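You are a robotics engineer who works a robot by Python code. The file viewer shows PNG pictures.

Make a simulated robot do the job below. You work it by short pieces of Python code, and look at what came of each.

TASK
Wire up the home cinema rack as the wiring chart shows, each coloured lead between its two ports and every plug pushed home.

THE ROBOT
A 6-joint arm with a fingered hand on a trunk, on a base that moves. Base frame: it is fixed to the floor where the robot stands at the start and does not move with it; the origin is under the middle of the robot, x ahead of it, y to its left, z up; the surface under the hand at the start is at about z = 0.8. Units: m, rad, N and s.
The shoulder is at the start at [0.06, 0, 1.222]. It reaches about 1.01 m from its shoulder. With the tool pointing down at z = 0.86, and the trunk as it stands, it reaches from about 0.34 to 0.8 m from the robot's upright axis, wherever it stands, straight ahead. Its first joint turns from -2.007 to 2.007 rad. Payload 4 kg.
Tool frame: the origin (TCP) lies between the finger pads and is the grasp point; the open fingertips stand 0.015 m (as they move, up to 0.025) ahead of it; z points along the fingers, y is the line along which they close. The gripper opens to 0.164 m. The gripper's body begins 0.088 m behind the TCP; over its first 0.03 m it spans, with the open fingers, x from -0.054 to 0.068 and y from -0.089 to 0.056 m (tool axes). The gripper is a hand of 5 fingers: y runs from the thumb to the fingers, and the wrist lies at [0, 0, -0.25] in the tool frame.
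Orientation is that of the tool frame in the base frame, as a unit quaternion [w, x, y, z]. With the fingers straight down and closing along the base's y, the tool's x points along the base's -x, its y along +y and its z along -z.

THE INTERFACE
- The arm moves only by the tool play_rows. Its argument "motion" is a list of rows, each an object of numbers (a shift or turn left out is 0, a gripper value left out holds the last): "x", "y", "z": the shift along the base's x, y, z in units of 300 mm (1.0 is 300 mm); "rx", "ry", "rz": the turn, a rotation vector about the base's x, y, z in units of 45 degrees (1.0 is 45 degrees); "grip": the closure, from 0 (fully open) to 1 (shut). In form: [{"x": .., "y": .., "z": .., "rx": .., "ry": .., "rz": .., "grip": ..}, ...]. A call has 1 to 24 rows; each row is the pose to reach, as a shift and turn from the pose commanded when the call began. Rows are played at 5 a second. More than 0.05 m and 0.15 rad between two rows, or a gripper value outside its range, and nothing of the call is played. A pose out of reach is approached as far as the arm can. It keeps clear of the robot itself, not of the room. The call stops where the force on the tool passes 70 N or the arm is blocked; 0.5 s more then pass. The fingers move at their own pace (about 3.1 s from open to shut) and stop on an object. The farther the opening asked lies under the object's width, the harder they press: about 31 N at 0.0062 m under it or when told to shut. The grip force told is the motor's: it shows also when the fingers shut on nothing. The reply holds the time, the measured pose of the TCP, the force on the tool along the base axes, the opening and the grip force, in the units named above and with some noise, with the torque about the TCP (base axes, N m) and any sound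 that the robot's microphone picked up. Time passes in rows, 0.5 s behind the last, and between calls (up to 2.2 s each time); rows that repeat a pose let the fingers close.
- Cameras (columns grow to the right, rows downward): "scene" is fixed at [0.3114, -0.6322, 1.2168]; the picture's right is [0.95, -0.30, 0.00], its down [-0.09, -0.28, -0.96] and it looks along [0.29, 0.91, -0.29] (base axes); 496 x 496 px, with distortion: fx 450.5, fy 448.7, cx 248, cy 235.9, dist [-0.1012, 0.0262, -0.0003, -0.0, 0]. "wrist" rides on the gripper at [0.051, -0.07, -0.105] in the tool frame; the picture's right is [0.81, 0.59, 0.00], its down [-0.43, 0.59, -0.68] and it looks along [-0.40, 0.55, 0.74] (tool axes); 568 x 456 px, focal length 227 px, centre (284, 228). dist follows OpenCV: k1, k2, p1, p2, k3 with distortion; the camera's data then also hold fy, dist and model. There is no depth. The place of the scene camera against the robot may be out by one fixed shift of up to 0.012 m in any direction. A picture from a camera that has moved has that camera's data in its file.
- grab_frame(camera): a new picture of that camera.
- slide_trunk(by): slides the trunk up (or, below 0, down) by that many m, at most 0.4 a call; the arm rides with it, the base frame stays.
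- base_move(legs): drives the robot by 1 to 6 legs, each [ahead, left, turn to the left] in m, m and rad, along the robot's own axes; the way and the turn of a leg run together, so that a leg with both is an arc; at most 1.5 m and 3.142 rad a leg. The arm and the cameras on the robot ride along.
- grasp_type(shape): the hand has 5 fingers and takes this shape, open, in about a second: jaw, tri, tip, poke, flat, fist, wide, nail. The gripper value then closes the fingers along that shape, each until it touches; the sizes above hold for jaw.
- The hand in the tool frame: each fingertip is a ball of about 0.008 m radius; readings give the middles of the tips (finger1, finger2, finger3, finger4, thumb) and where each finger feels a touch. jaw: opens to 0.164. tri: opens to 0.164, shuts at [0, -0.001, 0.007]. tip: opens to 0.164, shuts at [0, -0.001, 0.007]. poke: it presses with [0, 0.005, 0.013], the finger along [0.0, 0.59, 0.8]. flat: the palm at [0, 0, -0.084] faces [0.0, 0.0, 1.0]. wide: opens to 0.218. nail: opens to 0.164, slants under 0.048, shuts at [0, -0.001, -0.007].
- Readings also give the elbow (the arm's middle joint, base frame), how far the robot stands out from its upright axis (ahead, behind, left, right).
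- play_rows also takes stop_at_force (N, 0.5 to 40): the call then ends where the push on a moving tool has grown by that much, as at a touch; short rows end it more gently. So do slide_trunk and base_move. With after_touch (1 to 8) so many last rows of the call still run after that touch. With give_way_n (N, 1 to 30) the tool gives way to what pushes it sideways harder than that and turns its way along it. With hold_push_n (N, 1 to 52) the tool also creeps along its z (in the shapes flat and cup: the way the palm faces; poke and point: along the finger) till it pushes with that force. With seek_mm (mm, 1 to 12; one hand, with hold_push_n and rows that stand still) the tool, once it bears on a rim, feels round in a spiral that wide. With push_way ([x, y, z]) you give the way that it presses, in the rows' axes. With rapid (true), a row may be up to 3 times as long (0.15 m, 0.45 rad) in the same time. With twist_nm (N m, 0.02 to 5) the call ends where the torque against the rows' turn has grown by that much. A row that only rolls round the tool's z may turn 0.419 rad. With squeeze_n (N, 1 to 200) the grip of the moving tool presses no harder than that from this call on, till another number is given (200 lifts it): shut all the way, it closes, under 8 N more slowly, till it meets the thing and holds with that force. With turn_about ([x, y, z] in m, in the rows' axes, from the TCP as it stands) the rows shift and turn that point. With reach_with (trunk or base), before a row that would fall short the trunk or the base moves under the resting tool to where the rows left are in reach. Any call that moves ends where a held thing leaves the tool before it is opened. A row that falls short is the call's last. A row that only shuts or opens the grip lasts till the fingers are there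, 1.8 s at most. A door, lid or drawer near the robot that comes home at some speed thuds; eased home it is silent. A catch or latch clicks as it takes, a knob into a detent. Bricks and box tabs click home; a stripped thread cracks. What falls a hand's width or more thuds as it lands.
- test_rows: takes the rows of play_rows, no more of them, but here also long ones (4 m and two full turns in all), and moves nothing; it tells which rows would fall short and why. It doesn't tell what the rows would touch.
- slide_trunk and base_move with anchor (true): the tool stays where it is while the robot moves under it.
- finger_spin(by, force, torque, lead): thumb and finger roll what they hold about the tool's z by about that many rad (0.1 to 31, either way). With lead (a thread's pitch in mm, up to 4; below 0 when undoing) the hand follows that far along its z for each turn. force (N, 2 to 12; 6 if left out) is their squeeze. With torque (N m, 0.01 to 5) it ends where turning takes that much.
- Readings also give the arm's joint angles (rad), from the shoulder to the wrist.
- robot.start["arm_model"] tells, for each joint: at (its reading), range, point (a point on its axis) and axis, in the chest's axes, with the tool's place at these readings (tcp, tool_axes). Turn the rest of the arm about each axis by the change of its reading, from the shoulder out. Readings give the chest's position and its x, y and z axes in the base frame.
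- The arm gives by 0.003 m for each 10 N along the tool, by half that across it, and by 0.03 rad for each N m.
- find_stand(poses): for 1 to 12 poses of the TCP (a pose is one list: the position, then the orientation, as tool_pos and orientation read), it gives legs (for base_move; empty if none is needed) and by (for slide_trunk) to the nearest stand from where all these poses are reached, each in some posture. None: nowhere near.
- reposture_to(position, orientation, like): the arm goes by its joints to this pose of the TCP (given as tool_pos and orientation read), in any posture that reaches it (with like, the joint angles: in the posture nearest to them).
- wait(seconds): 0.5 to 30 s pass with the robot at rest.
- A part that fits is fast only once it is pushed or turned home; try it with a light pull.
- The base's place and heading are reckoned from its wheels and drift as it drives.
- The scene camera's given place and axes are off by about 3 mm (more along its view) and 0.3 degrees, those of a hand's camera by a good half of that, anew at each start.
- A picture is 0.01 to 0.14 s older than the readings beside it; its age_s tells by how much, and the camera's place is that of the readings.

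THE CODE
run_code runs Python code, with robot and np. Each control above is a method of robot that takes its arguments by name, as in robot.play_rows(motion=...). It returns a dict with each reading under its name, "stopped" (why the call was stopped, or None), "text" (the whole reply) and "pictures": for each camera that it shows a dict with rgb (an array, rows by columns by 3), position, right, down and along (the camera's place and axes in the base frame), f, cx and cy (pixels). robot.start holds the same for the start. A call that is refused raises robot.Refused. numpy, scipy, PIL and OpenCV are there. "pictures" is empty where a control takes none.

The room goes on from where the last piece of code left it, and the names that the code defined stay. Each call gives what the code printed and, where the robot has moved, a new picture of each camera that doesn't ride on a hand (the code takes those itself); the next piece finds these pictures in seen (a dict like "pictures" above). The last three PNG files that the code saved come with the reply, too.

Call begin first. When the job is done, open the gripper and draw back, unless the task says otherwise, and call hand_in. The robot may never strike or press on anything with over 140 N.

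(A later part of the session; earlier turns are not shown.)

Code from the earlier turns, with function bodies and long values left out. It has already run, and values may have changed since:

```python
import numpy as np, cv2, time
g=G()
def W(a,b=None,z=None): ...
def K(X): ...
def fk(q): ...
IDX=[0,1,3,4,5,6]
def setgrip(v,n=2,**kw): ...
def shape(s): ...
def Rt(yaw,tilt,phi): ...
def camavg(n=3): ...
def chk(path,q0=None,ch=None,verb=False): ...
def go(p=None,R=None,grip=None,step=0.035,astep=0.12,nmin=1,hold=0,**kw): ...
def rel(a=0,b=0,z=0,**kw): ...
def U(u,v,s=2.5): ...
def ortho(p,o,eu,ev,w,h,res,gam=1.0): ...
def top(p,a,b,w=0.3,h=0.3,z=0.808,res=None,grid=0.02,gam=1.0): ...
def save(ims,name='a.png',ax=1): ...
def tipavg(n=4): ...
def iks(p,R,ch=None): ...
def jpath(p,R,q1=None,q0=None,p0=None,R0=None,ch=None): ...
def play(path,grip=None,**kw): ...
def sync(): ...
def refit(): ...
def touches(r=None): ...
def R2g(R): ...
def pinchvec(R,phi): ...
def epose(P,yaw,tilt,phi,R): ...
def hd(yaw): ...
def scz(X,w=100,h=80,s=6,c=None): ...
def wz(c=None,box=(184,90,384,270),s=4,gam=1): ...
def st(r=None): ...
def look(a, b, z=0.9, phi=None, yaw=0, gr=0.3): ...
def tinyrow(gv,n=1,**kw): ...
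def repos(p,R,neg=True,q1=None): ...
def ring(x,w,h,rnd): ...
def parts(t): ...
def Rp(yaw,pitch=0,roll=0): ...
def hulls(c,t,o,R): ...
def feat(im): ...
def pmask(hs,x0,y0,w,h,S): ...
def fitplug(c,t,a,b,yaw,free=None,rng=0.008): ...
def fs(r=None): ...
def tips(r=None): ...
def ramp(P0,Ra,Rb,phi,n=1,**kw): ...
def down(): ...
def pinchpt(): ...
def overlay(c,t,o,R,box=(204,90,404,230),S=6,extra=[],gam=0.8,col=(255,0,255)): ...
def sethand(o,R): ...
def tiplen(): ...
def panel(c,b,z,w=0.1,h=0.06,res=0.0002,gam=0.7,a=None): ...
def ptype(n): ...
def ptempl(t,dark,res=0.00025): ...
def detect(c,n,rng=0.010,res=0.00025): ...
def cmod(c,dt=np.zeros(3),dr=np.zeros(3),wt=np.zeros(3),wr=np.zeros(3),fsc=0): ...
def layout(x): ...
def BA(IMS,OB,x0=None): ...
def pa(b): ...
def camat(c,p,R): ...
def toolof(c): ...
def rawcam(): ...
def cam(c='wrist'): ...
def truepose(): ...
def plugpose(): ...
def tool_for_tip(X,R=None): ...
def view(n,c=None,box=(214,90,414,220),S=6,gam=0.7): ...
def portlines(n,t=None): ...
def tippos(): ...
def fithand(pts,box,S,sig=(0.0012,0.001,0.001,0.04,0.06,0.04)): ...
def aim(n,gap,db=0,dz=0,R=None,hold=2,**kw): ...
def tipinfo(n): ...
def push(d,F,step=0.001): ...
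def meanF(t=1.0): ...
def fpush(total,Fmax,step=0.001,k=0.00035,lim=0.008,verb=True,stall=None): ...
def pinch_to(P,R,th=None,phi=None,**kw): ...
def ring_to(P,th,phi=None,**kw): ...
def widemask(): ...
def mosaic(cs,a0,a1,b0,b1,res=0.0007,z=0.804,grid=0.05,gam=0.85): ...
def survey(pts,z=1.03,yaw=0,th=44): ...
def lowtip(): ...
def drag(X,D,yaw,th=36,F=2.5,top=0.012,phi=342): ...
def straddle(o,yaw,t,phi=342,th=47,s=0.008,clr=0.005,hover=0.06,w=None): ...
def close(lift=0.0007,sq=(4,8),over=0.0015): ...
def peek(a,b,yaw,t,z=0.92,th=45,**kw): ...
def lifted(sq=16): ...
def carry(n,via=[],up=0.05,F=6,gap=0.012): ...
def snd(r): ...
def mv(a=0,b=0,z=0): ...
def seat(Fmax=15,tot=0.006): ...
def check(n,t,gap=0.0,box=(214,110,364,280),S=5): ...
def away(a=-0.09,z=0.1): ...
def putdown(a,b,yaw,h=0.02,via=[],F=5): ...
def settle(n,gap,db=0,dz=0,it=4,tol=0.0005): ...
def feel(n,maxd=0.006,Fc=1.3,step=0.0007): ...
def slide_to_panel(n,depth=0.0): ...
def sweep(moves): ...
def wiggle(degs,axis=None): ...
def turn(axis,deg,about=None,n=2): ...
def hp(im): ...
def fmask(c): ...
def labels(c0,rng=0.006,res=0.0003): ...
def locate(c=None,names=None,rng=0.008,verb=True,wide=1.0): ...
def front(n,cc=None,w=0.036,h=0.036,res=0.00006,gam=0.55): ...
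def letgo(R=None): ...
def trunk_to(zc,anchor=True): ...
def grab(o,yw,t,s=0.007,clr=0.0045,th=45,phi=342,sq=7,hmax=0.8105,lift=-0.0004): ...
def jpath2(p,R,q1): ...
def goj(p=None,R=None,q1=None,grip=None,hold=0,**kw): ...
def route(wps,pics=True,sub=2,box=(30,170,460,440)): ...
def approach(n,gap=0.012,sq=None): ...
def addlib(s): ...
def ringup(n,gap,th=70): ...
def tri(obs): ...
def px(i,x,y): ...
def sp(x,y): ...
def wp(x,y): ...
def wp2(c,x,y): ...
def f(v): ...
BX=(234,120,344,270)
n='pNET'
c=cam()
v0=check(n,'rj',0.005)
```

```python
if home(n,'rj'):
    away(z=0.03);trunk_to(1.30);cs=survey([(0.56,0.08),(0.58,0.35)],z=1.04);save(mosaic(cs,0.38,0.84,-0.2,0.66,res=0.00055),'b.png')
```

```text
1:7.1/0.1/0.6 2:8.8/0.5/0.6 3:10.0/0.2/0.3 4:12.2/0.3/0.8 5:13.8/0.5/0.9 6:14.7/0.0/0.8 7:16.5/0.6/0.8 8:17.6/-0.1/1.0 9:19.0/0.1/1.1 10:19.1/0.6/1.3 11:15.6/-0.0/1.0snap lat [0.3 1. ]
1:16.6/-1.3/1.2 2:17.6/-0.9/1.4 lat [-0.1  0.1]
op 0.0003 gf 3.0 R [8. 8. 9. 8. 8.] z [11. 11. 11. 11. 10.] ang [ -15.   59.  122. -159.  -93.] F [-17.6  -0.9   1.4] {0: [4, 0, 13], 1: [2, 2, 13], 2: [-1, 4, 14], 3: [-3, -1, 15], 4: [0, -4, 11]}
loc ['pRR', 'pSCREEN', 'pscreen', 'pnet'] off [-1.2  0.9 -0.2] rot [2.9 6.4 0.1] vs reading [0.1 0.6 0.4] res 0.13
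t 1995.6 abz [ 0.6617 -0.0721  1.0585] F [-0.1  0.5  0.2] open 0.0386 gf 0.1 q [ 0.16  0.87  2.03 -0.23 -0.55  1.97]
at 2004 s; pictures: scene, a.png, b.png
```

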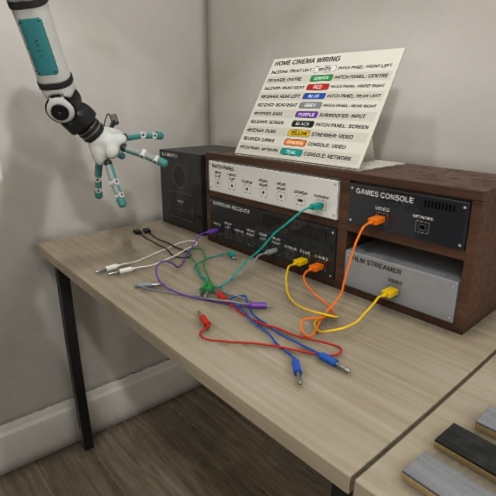

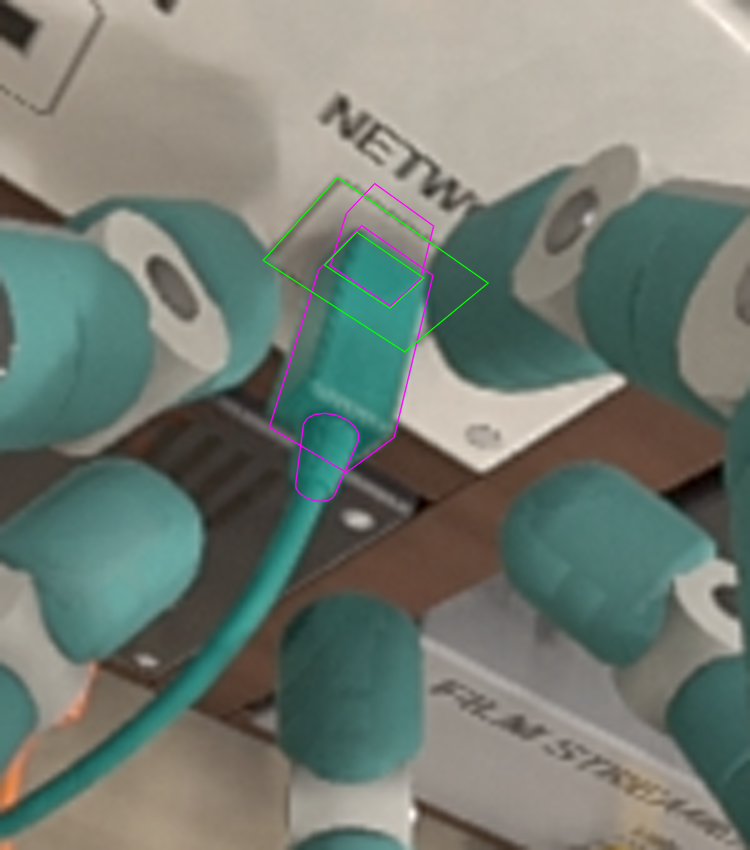

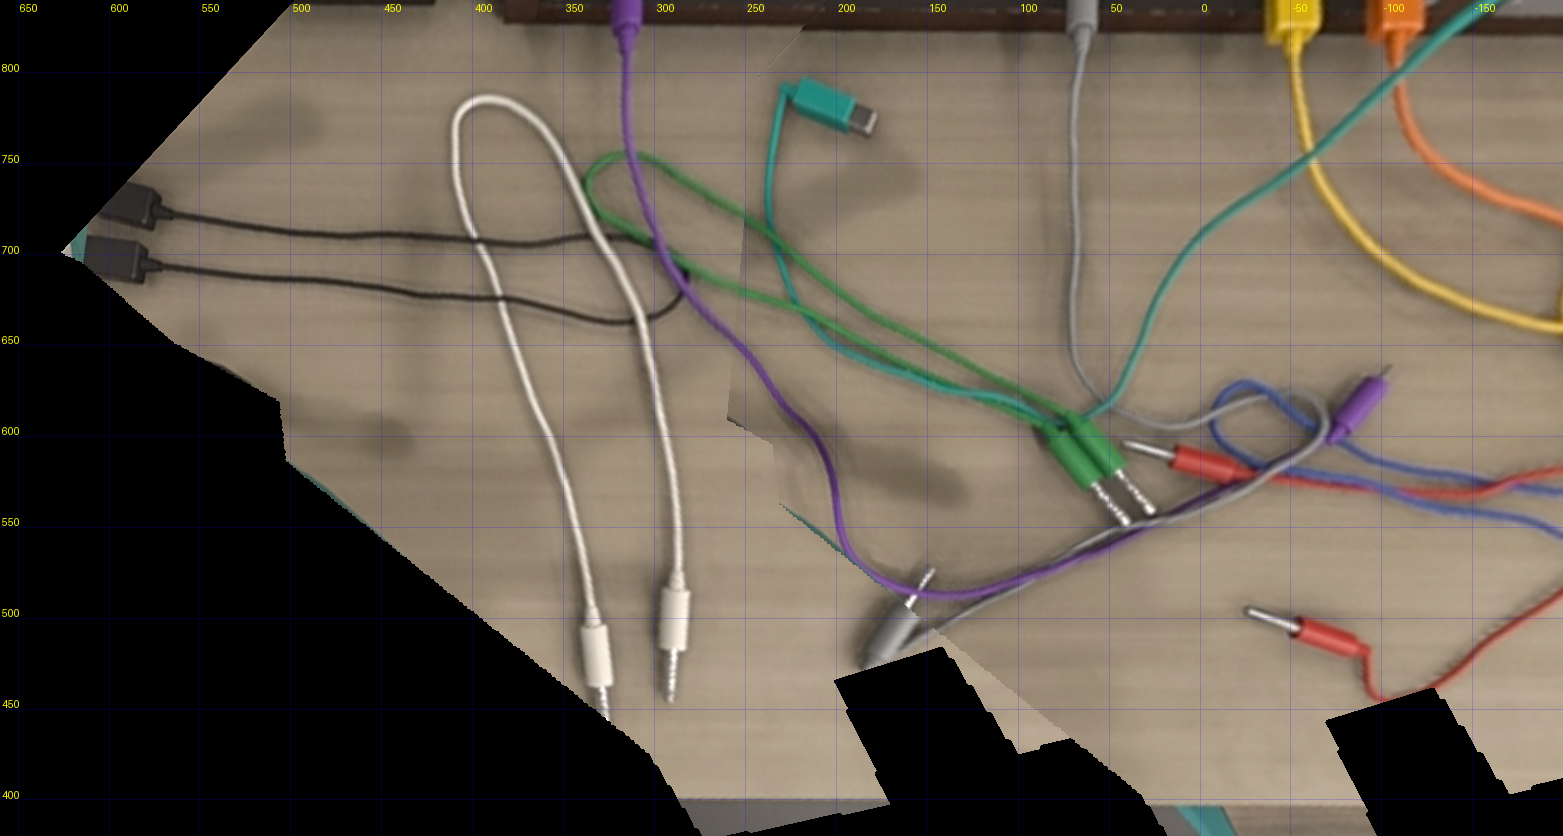

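```python
goj(W(0.56,0.12,0.99),Rt(20,25,342));goj(W(0.60,0.10,0.90),Rt(30,25,342),hold=3,stop_at_force=4);ca=cam();st()
save([top(ca,0.60,0.10,w=0.26,h=0.2,z=0.806,res=0.00018)],'a.png')
goj(W(0.62,0.19,0.93),Rt(30,30,342),hold=3,stop_at_force=4);cb=cam()
save([top(cb,0.71,0.23,w=0.26,h=0.22,z=0.806,res=0.00025)],'b.png')
```

```text
t 2011.1 abz [0.5997 0.0979 0.9009] F [ 0.2 -0.1  0.1] open 0.2181 gf 0.1 q [-0.11  0.86  1.98 -1.04 -0.2   2.52]
at 2016 s; pictures: scene, a.png, b.png
```

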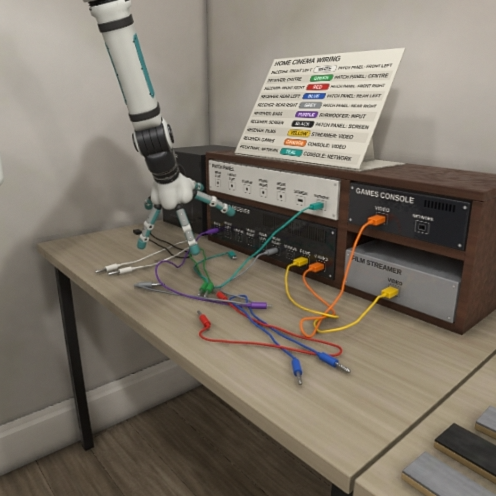

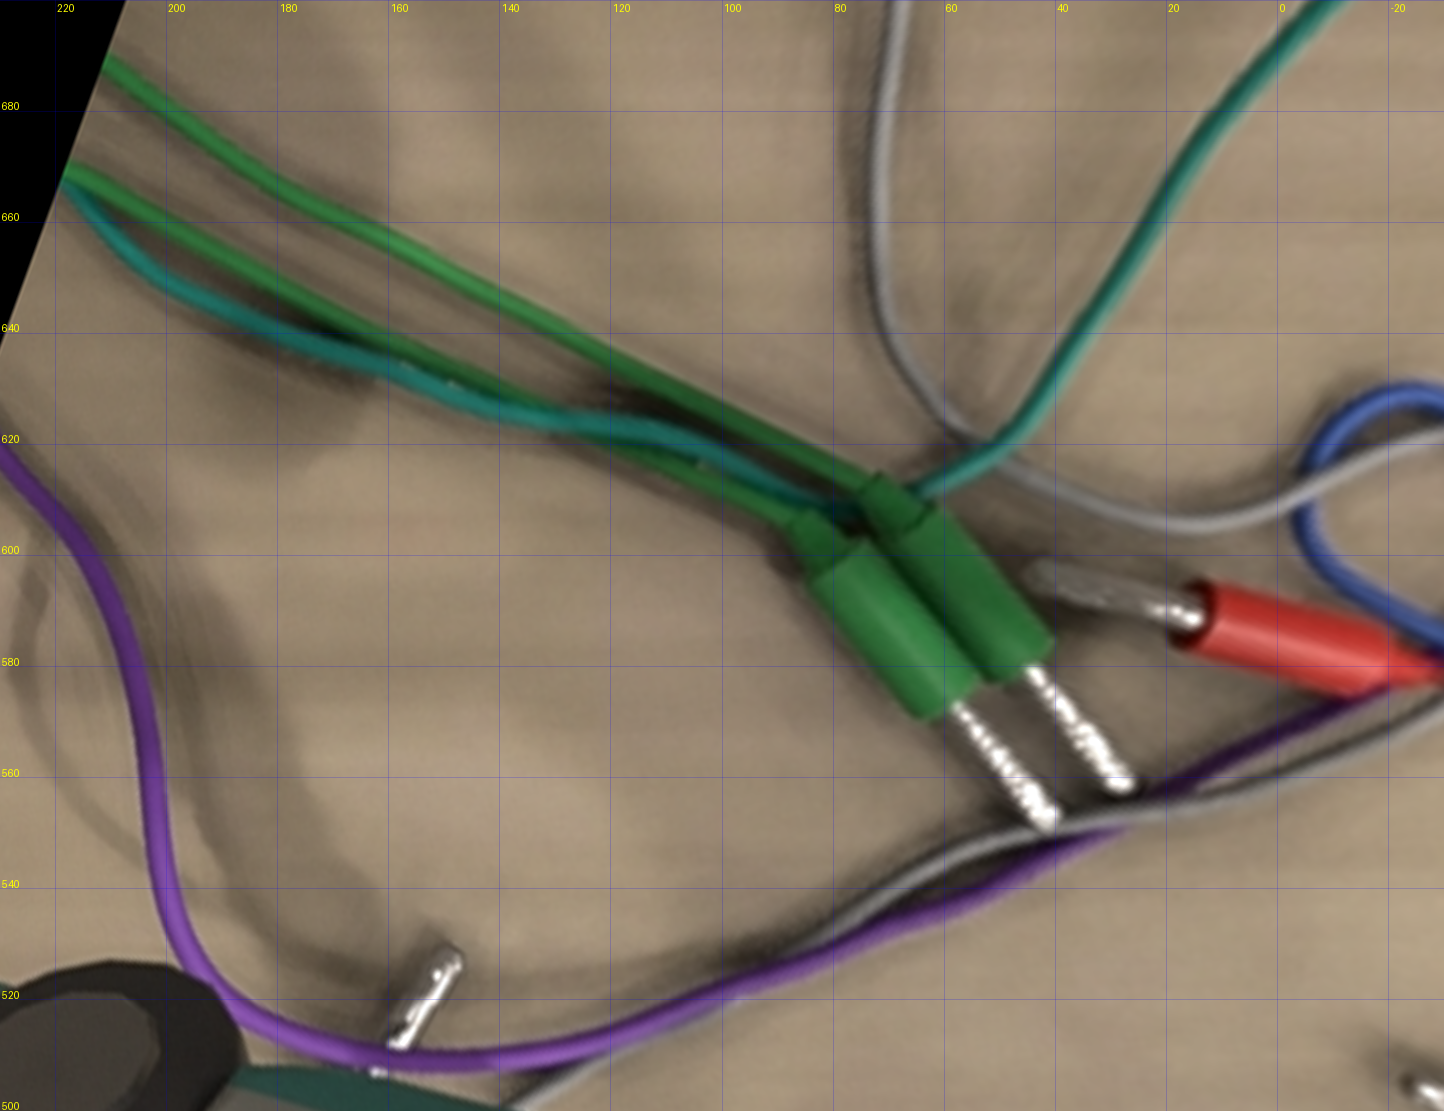

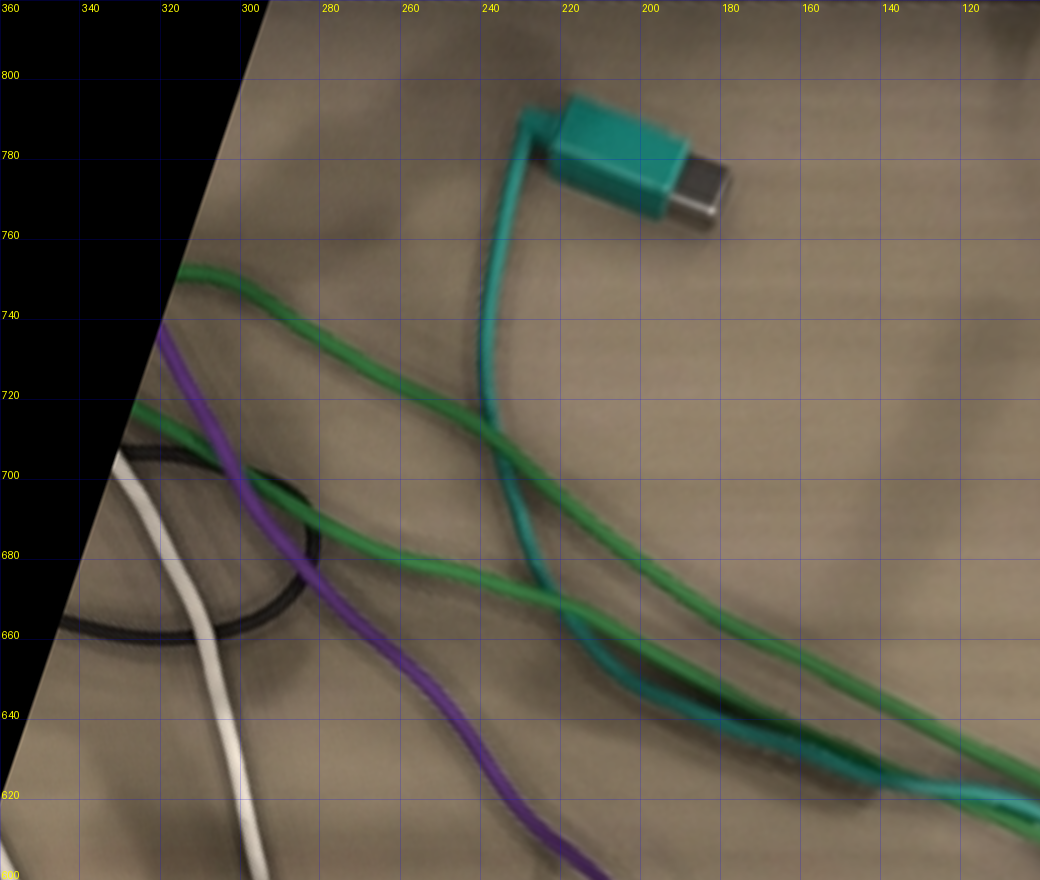

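```python
cs=[]
for a,b,z,yw,th in [(0.58,0.06,1.0,10,50),(0.58,-0.08,1.0,35,50),(0.56,-0.04,0.93,35,62)]:
    goj(W(a,b,z),Rt(yw,th,342),hold=3);cs.append(cam())
addlib('''
def carve(cs,score,a0,a1,b0,b1,z0,z1,res=0.002):
    A,B,Z=np.meshgrid(np.arange(a0,a1,res),np.arange(b0,b1+1e-9,res),np.arange(z0,z1,res),indexing='ij');X=W(np.stack([A,B,Z],-1).reshape(-1,3));S=np.ones(len(X))
    for c in cs:
        m=cv2.GaussianBlur((score(c['rgb'].astype(np.float32))&(WM>0)).astype(np.float32),(0,0),1.5);uv=proj(c,X)
        ok=((X-c['position'])@c['along']>0.02)&(uv[:,0]>0)&(uv[:,0]<567)&(uv[:,1]>0)&(uv[:,1]<455);u=np.clip(uv,0,[567,455]).astype(int)
        S*=np.where(ok,m[u[:,1],u[:,0]],0)+0.02
    i=S.argmax();return K(X[i]).round(3),round(S[i]**(1/len(cs)),2)
tealf=lambda f:(f[...,1]>f[...,0]*1.25+4)&(f[...,2]>f[...,0]*1.15)&(f[...,2]>0.75*f[...,1])
''')
for z in (0.96,0.94,0.92,0.90,0.88,0.86,0.84,0.82): print(carve(cs,tealf,0.56,0.80,-0.1,0.1,z,z+0.001))
save([wz(c,(0,0,568,456),1.15) for c in cs],'a.png')
```

```text
(array([ 0.724, -0.054,  0.96 ]), np.float64(0.94))
(array([ 0.71 , -0.032,  0.94 ]), np.float64(0.92))
(array([ 0.702, -0.02 ,  0.92 ]), np.float64(0.89))
(array([ 0.69 , -0.006,  0.9  ]), np.float64(0.79))
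(array([0.686, 0.01 , 0.88 ]), np.float64(0.76))
(array([0.676, 0.026, 0.86 ]), np.float64(0.69))
(array([0.654, 0.036, 0.84 ]), np.float64(0.64))
(array([0.634, 0.042, 0.82 ]), np.float64(0.75))
at 2021 s; pictures: scene, a.png
```

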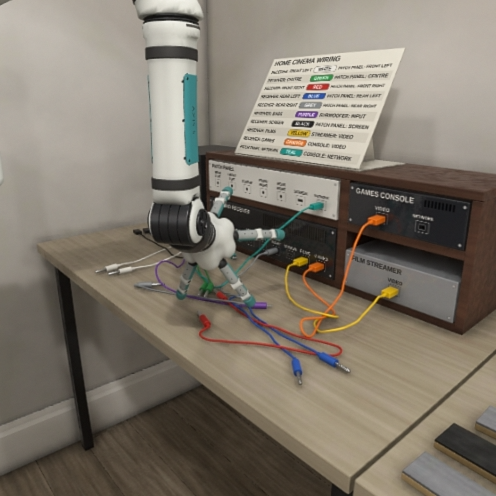

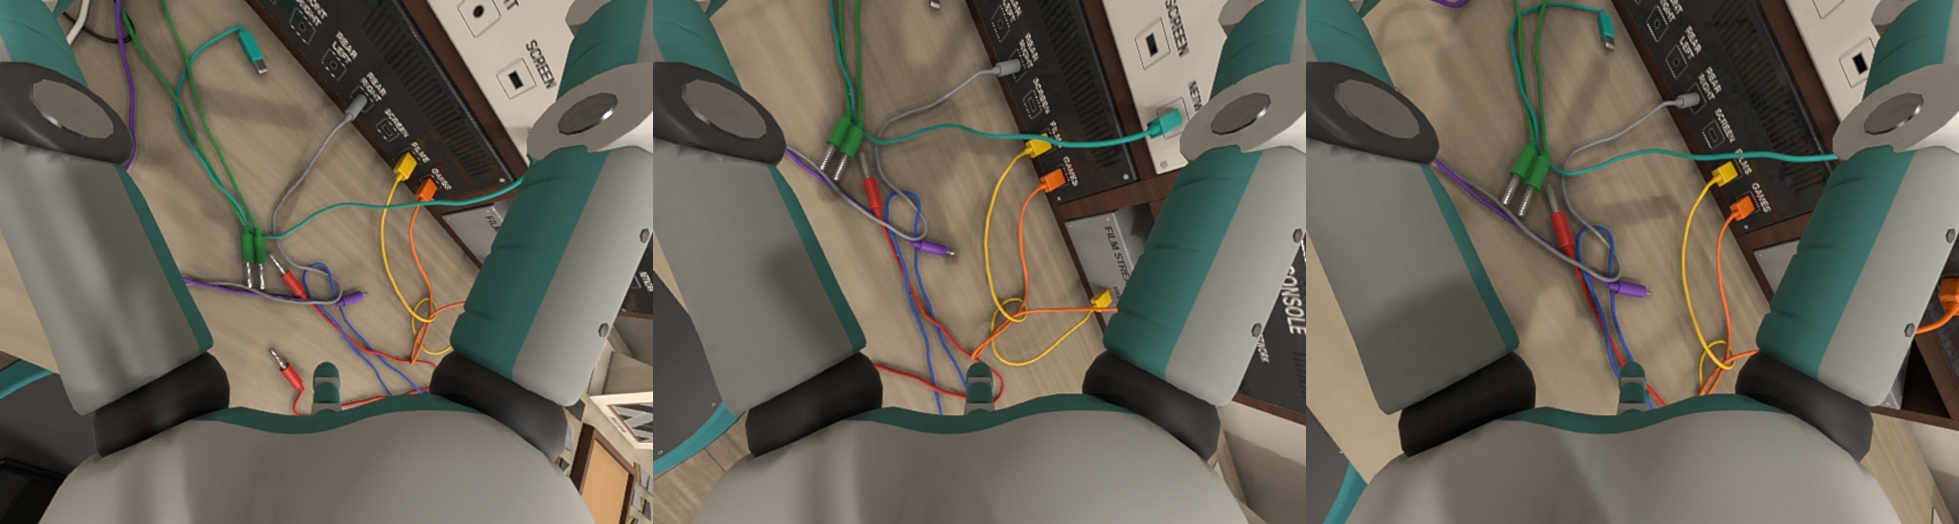

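```python
shape('jaw');setgrip(R2g(0.04),2,squeeze_n=200)
C=W(0.696,-0.013,0.91);Rh=Rt(31,78,29);f=np.radians(162);off=np.array([0.011*np.cos(f),0.011*np.sin(f),-0.026]);ph=C-Rh@off
print(K(ph),[q[IDX].round(2).tolist() for q in iks(ph,Rh)])
goj(ph-0.075*Rh[:,2],Rh,hold=2);c0=cam()
go(ph,step=0.008,hold=2,stop_at_force=2.5);c1=cam();fs();st()
save([wz(c0,(134,100,434,400),2),wz(c1,(134,100,434,400),2),scz(C,120,120,5)],'a.png')
```

```text
[0.715  0.0078 0.9119] [[0.25, 1.31, 1.66, 2.31, 1.24, -1.95], [0.25, 1.31, 1.66, -0.83, -1.24, 1.19]]
op 0.0637 gf 0.1 R [40. 40. 39. 40. 40.] z [6. 7. 7. 6. 5.] ang [ -17.   53.  126. -163.  -90.] F [ 0.1 -0.2  0. ] {}
t 2030.7 abz [0.7161 0.0074 0.9099] F [ 0.1 -0.2  0. ] open 0.0637 gf 0.1 q [ 0.25  1.31  1.65 -0.84 -1.24  1.2 ]
at 2031 s; pictures: scene, a.png
```

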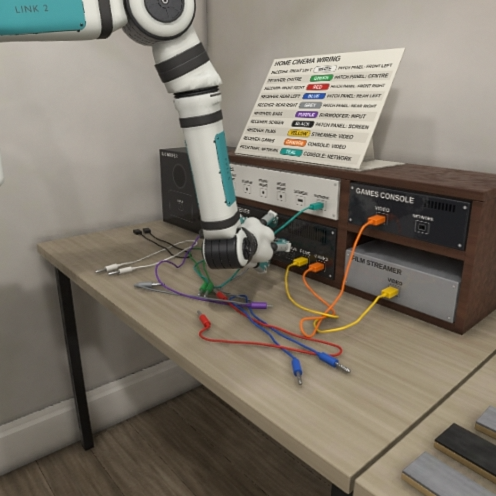

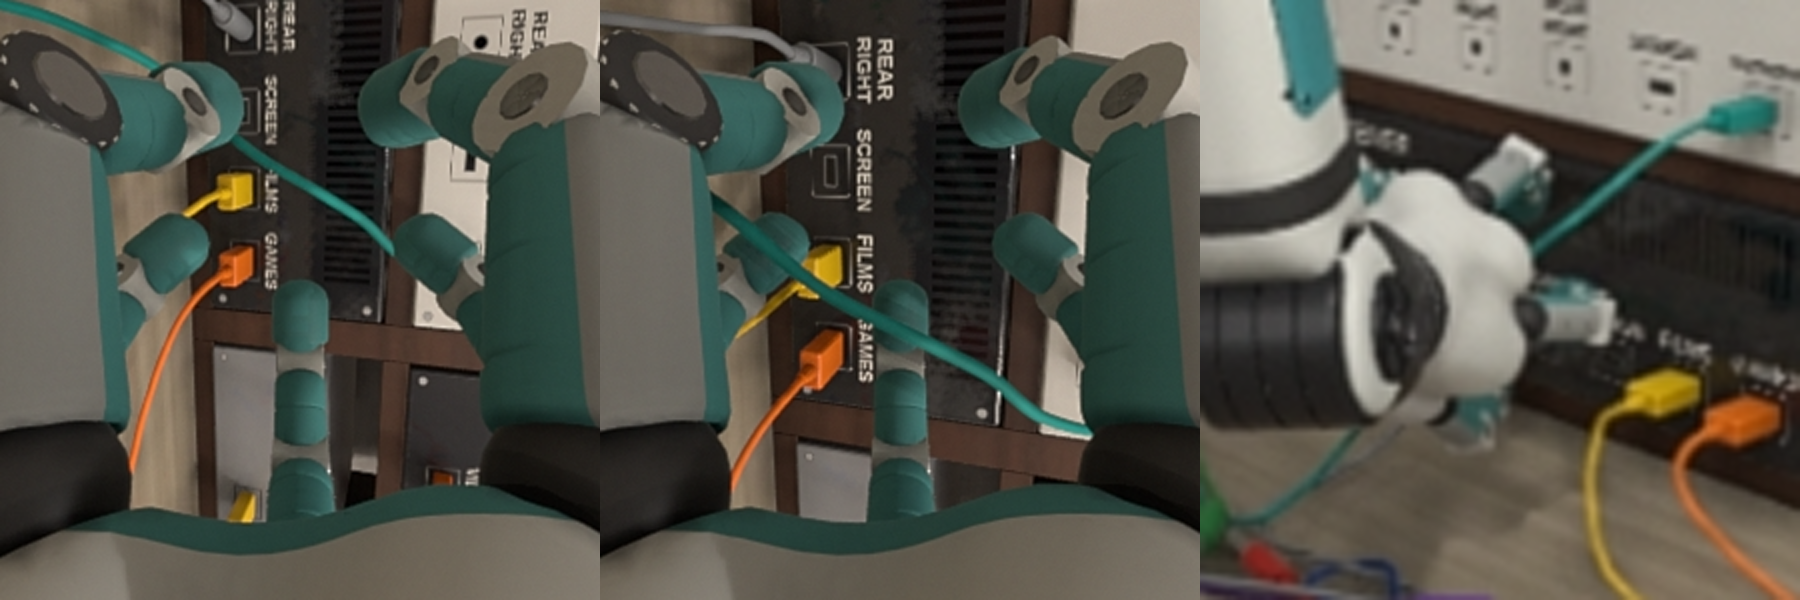

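```python
setgrip(R2g(0.014),4,squeeze_n=2);fs()
addlib('''
def hookto(wps,F=3,box=(110,170,360,370),S=2.6):
    V=[]
    for a,b,z,yw,th,ph in wps:
        R1=Rt(yw,th,ph);r=go(W(a,b,z)-R1@HOFF,R1,stop_at_force=F,step=0.02);print((a,b,z),'F',K(r['force']).round(1),[i for i,t in enumerate(r.get('touch',[])) if t],snd(r) or '')
        V.append(cv2.resize(cam('scene')['rgb'][box[1]:box[3],box[0]:box[2]],None,fx=S,fy=S,interpolation=cv2.INTER_CUBIC))
        if r['stopped']: break
    save(V[-3:],'a.png');return not r['stopped']
HOFF=np.array([0.011*np.cos(np.radians(162)),0.011*np.sin(np.radians(162)),-0.026])
''')
hookto([(0.66,0.07,0.92,35,78,15),(0.65,0.15,0.96,35,80,350),(0.645,0.21,1.03,35,83,342)])
```

```text
op 0.0149 gf 1.8 R [14. 12. 13. 13. 14.] z [5. 6. 5. 6. 7.] ang [ -17.   54.  120. -164.  -88.] F [ 0.1  0.  -0.2] {}
(0.66, 0.07, 0.92) F [ 0.2 -0.4 -0.5] [] 
(0.65, 0.15, 0.96) F [-0.6 -0.5  0.4] [] 
STOP: stopped in row 5: the force on the tool changed by as much as was asked; the commanded pose now lies on the row's line, as far along as the tool got
(0.645, 0.21, 1.03) F [ 1.  -1.9 -0.7] []
at 2045 s; pictures: scene, a.png
```

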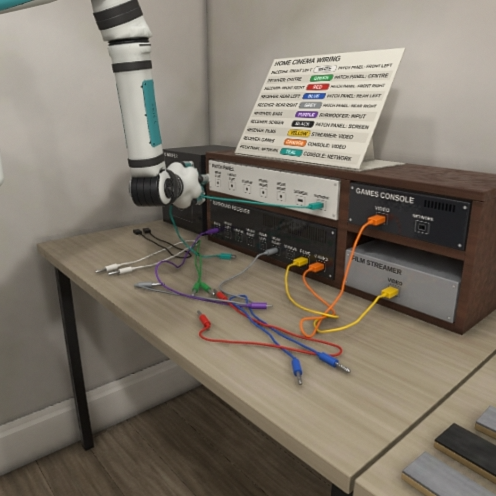

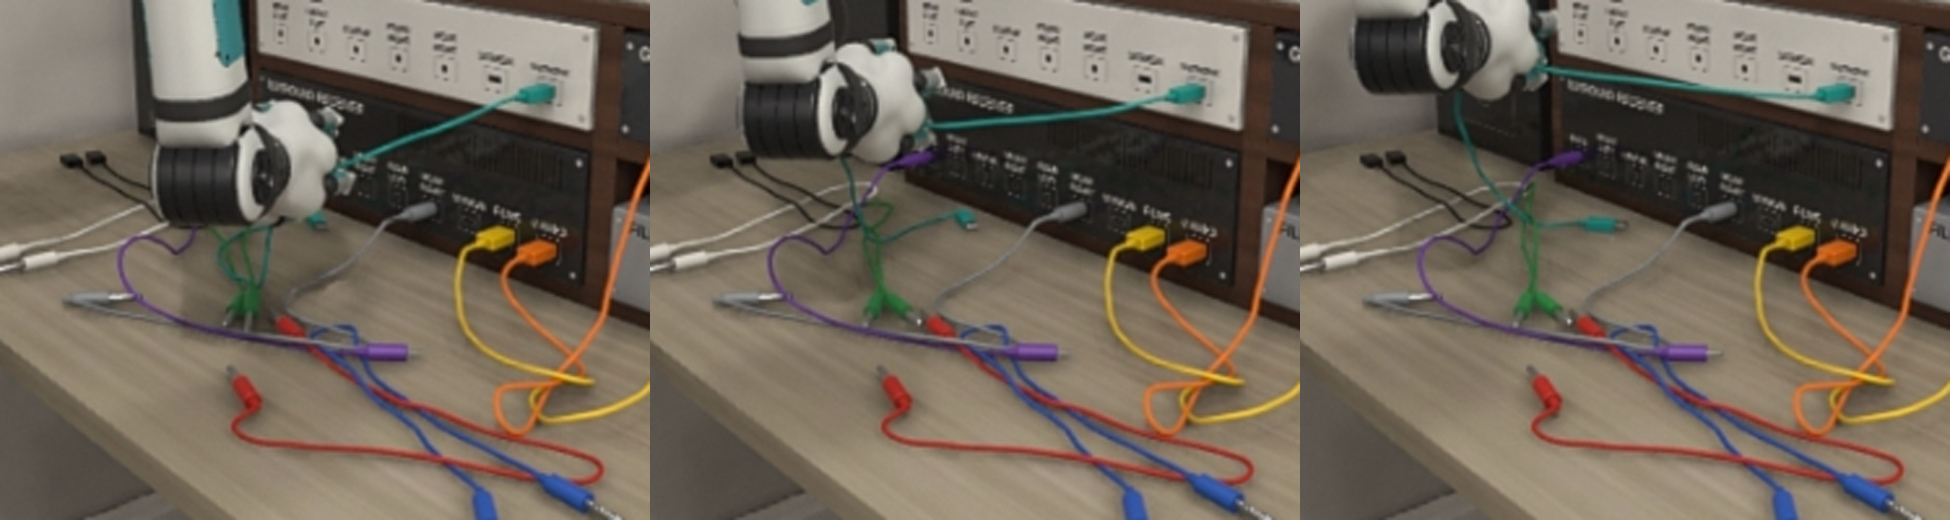

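```python
H=K(g.p+g.R@HOFF);A=np.array([0.777,-0.072,0.991]);print(H,np.linalg.norm(H-A))
hookto([(0.648,0.175,1.09,35,80,342),(0.65,0.145,1.145,35,80,342),(0.65,0.11,1.185,35,80,342)],box=(110,130,360,330))
```

```text
[0.6465 0.1947 1.0122] 0.29769500161823426
(0.648, 0.175, 1.09) F [ 0.3 -1.8 -0.3] [] 
(0.65, 0.145, 1.145) F [ 1.  -1.4 -1.8] [] 
STOP: stopped in row 3: the force on the tool changed by as much as was asked; the commanded pose now lies on the row's line, as far along as the tool got
(0.65, 0.11, 1.185) F [ 2.  -1.1 -4. ] []
at 2055 s; pictures: scene, a.png
```

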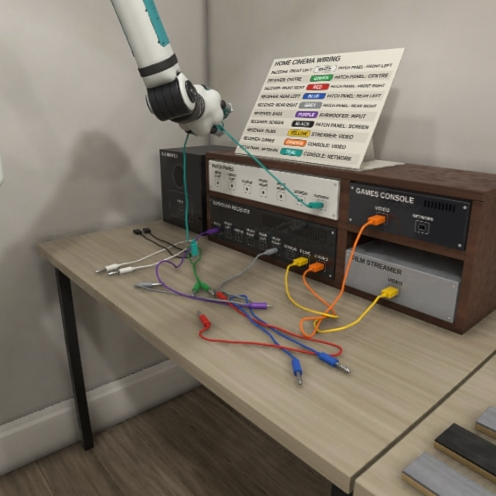

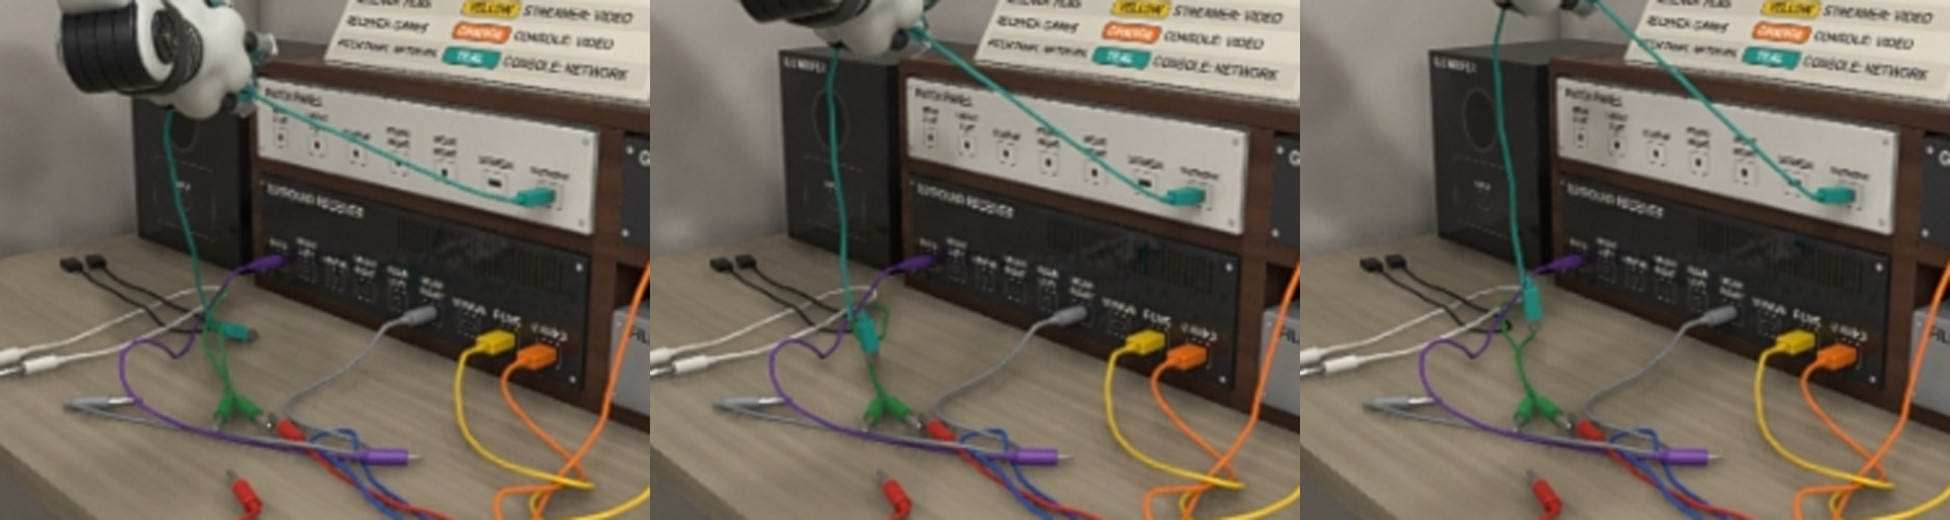

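```python
H=K(g.p+g.R@HOFF);u=(A-H)/np.linalg.norm(A-H);print(H,np.linalg.norm(H-A))
go(g.p+W(u)*0.012,step=0.004,hold=2);st()
go(W(0.725,0.135,1.175)-g.R@HOFF,step=0.006,hold=8,stop_at_force=3);robot.wait(seconds=2);st()
c=cam();cs_=cam('scene');save([wz(c,(0,0,568,456),1.8),cv2.resize(cs_['rgb'][130:330,150:300],None,fx=4,fy=4,interpolation=cv2.INTER_CUBIC)],'a.png')
```

```text
[0.6506 0.1146 1.1791] 0.2934940332668259
t 2058.7 abz [0.6775 0.1237 1.1776] F [-0.2 -0.4 -0.8] open 0.0121 gf 0.0 q [ 0.03  0.57  2.18 -0.73 -1.09  2.16]
t 2064.3 abz [0.7462 0.151  1.1801] F [ 0.1 -0.  -0.4] open 0.0118 gf 0.1 q [-0.03  0.66  1.96 -0.71 -0.98  2.23]
at 2067 s; pictures: scene, a.png
```

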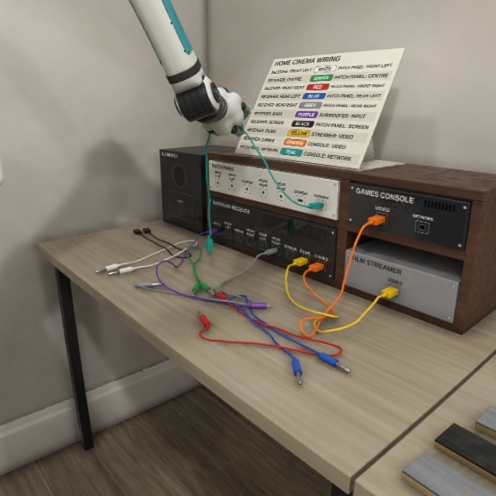

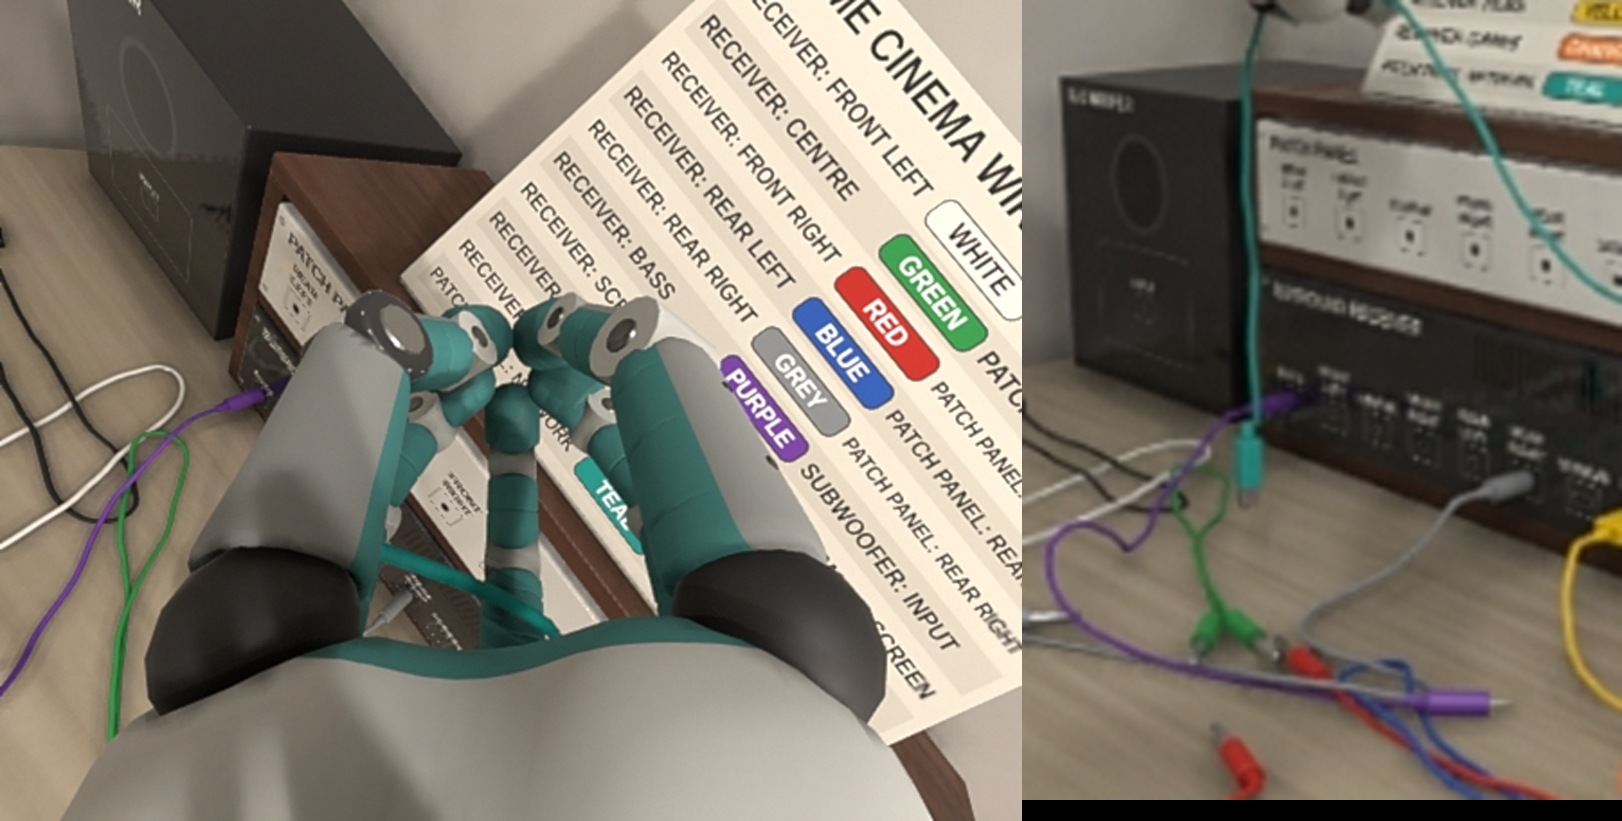

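```python
def sray(c,uv):
    x=cv2.undistortPoints(np.array([[uv]],float),np.array([[450.5,0,248],[0,448.7,235.9],[0,0,1]]),np.array([-0.1012,0.0262,-0.0003,0,0]))[0,0]
    return c['along']+c['right']*x[0]+c['down']*x[1]
d=K(sray(cs_,(205.3,256.3)));o=K(cs_['position']);print(o+d*(0.15-o[1])/d[1])
V=[]
for a,b,z,yw in [(0.78,0.155,1.178,12),(0.78,0.155,1.15,12),(0.762,0.122,1.10,15),(0.735,0.075,1.04,20),(0.71,0.03,0.985,25)]:
    r=go(W(a,b,z),Rt(yw,80,342),step=0.006,astep=0.04,hold=4,stop_at_force=3);print(K(r['force']).round(1))
    V.append(cv2.resize(cam('scene')['rgb'][190:330,150:300],None,fx=3.2,fy=3.2,interpolation=cv2.INTER_CUBIC))
    if r['stopped']: break
save(V[-4:],'a.png')
```

```text
[0.6376 0.15   0.8503]
[ 0.6 -1.  -1.8]
[ 0.9  0.6 -0.3]
[-0.4 -0.5  0.5]
[-0.7 -0.4  0.4]
[-1.  -0.2  0.6]
at 2087 s; pictures: scene, a.png
```

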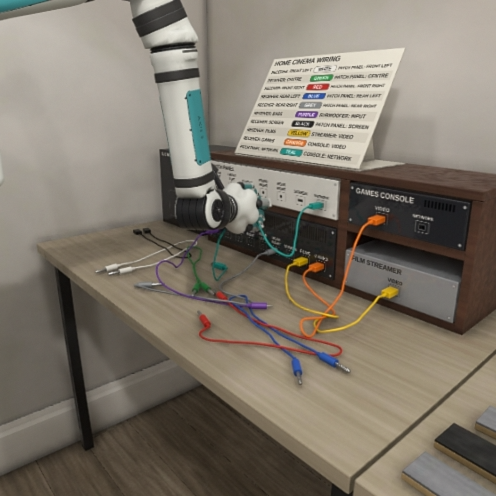

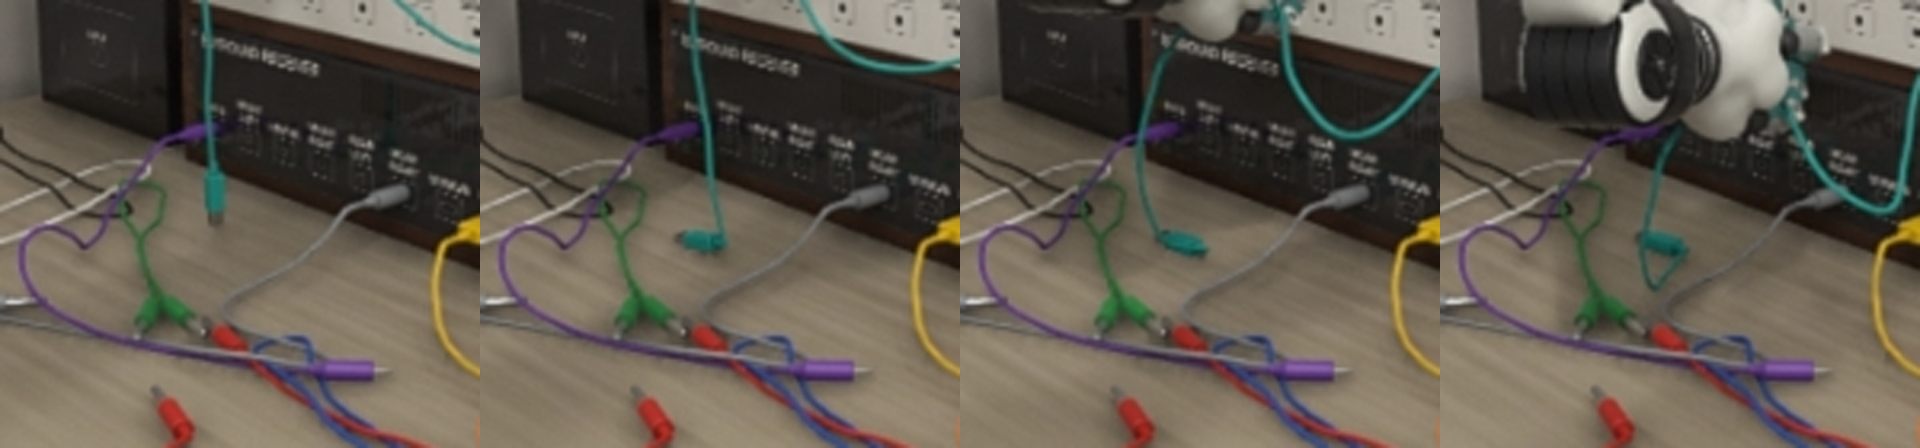

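```python
V=[]
for a,b,z,yw in [(0.725,-0.03,1.02,25),(0.73,-0.065,1.03,25),(0.73,-0.085,1.03,25)]:
    r=go(W(a,b,z),Rt(yw,80,342),step=0.008,astep=0.04,hold=3,stop_at_force=3);print(K(r['force']).round(1))
    V.append(cv2.resize(cam('scene')['rgb'][210:310,170:290],None,fx=5,fy=5,interpolation=cv2.INTER_CUBIC))
    if r['stopped']: break
save(V[-3:],'a.png');save(wz(None,(0,0,568,456),1.5),'b.png')
```

```text
[ 0.3 -0.   0.8]
[-0.1 -0.3  0.2]
[ 0.1 -0.1  0.3]
at 2095 s; pictures: scene, a.png, b.png
```

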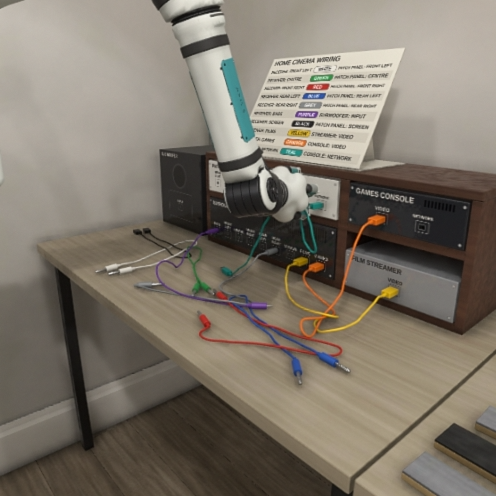

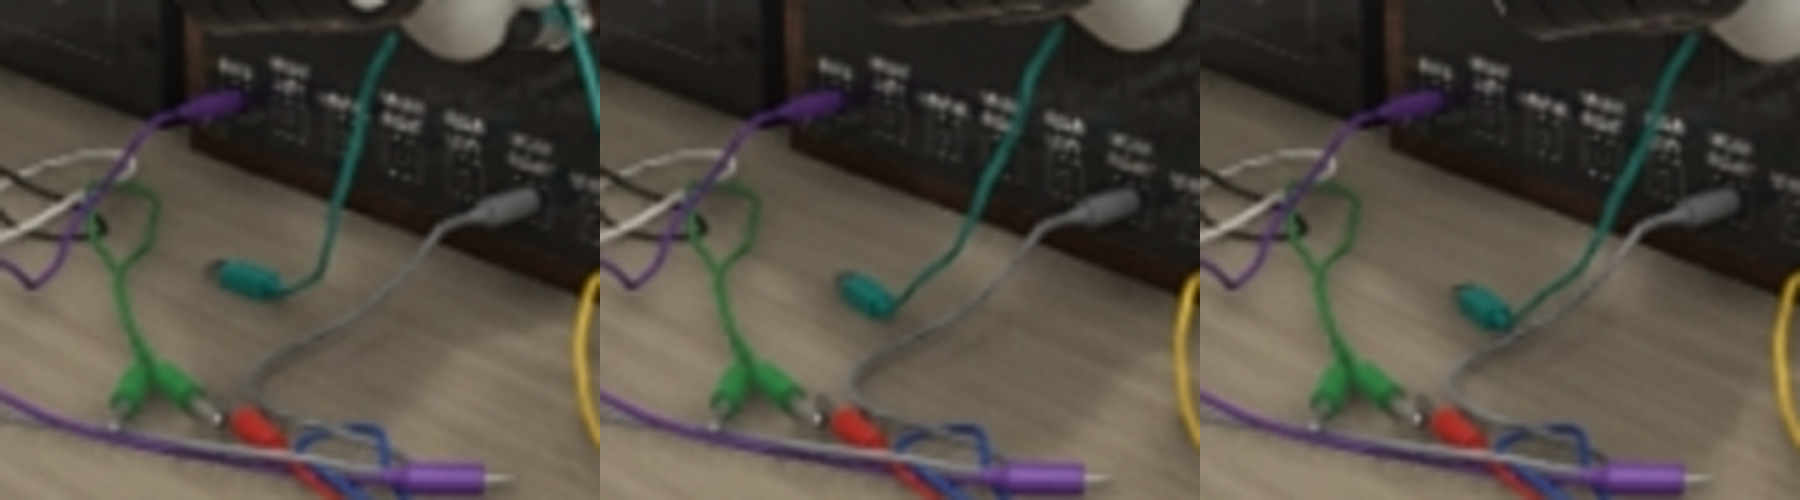

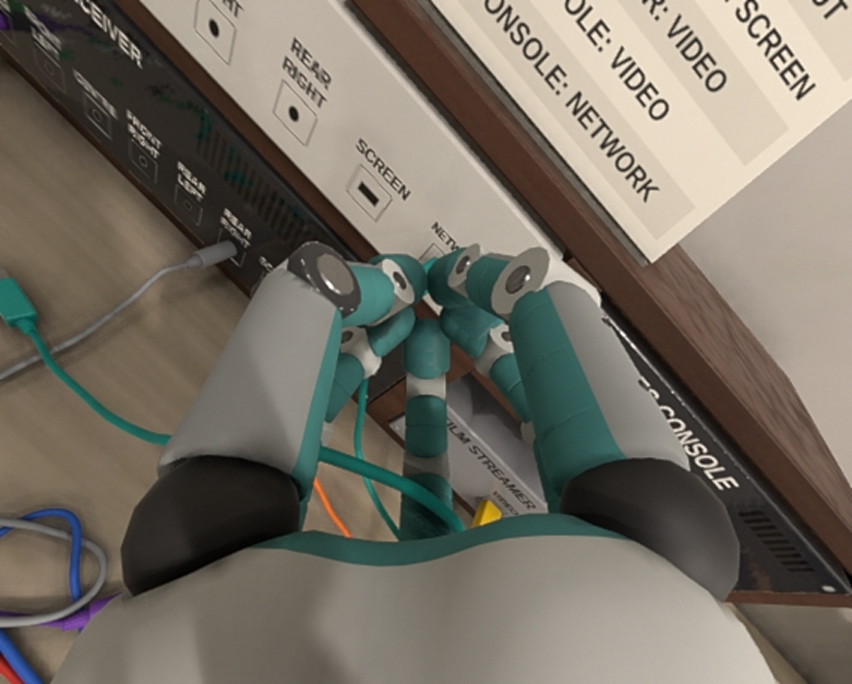

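```python
V=[]
for a,b,z,yw in [(0.73,0.03,1.12,20),(0.76,0.12,1.18,12),(0.785,0.165,1.165,8),(0.785,0.19,1.14,8),(0.78,0.185,1.115,8),(0.76,0.12,1.08,15),(0.735,0.05,1.04,20),(0.73,0.015,1.02,25)]:
    r=go(W(a,b,z),Rt(yw,80,342),step=0.007,astep=0.04,hold=5,stop_at_force=3.5);print(K(r['force']).round(1))
    V.append(cv2.resize(cam('scene')['rgb'][210:310,170:290],None,fx=4,fy=4,interpolation=cv2.INTER_CUBIC))
    if r['stopped']: break
save(V[-4:],'a.png')
```

```text
[ 0.9 -0.1 -0.4]
[ 0.3 -0.5 -0.3]
[-0.  -1.1 -0.7]
[ 0.7 -1.8 -1.6]
[ 0.2 -0.8 -1.2]
[-0.3  0.7 -0.4]
[-0.1  0.3  0. ]
[ 0.6  0.4 -0.4]
at 2130 s; pictures: scene, a.png
```

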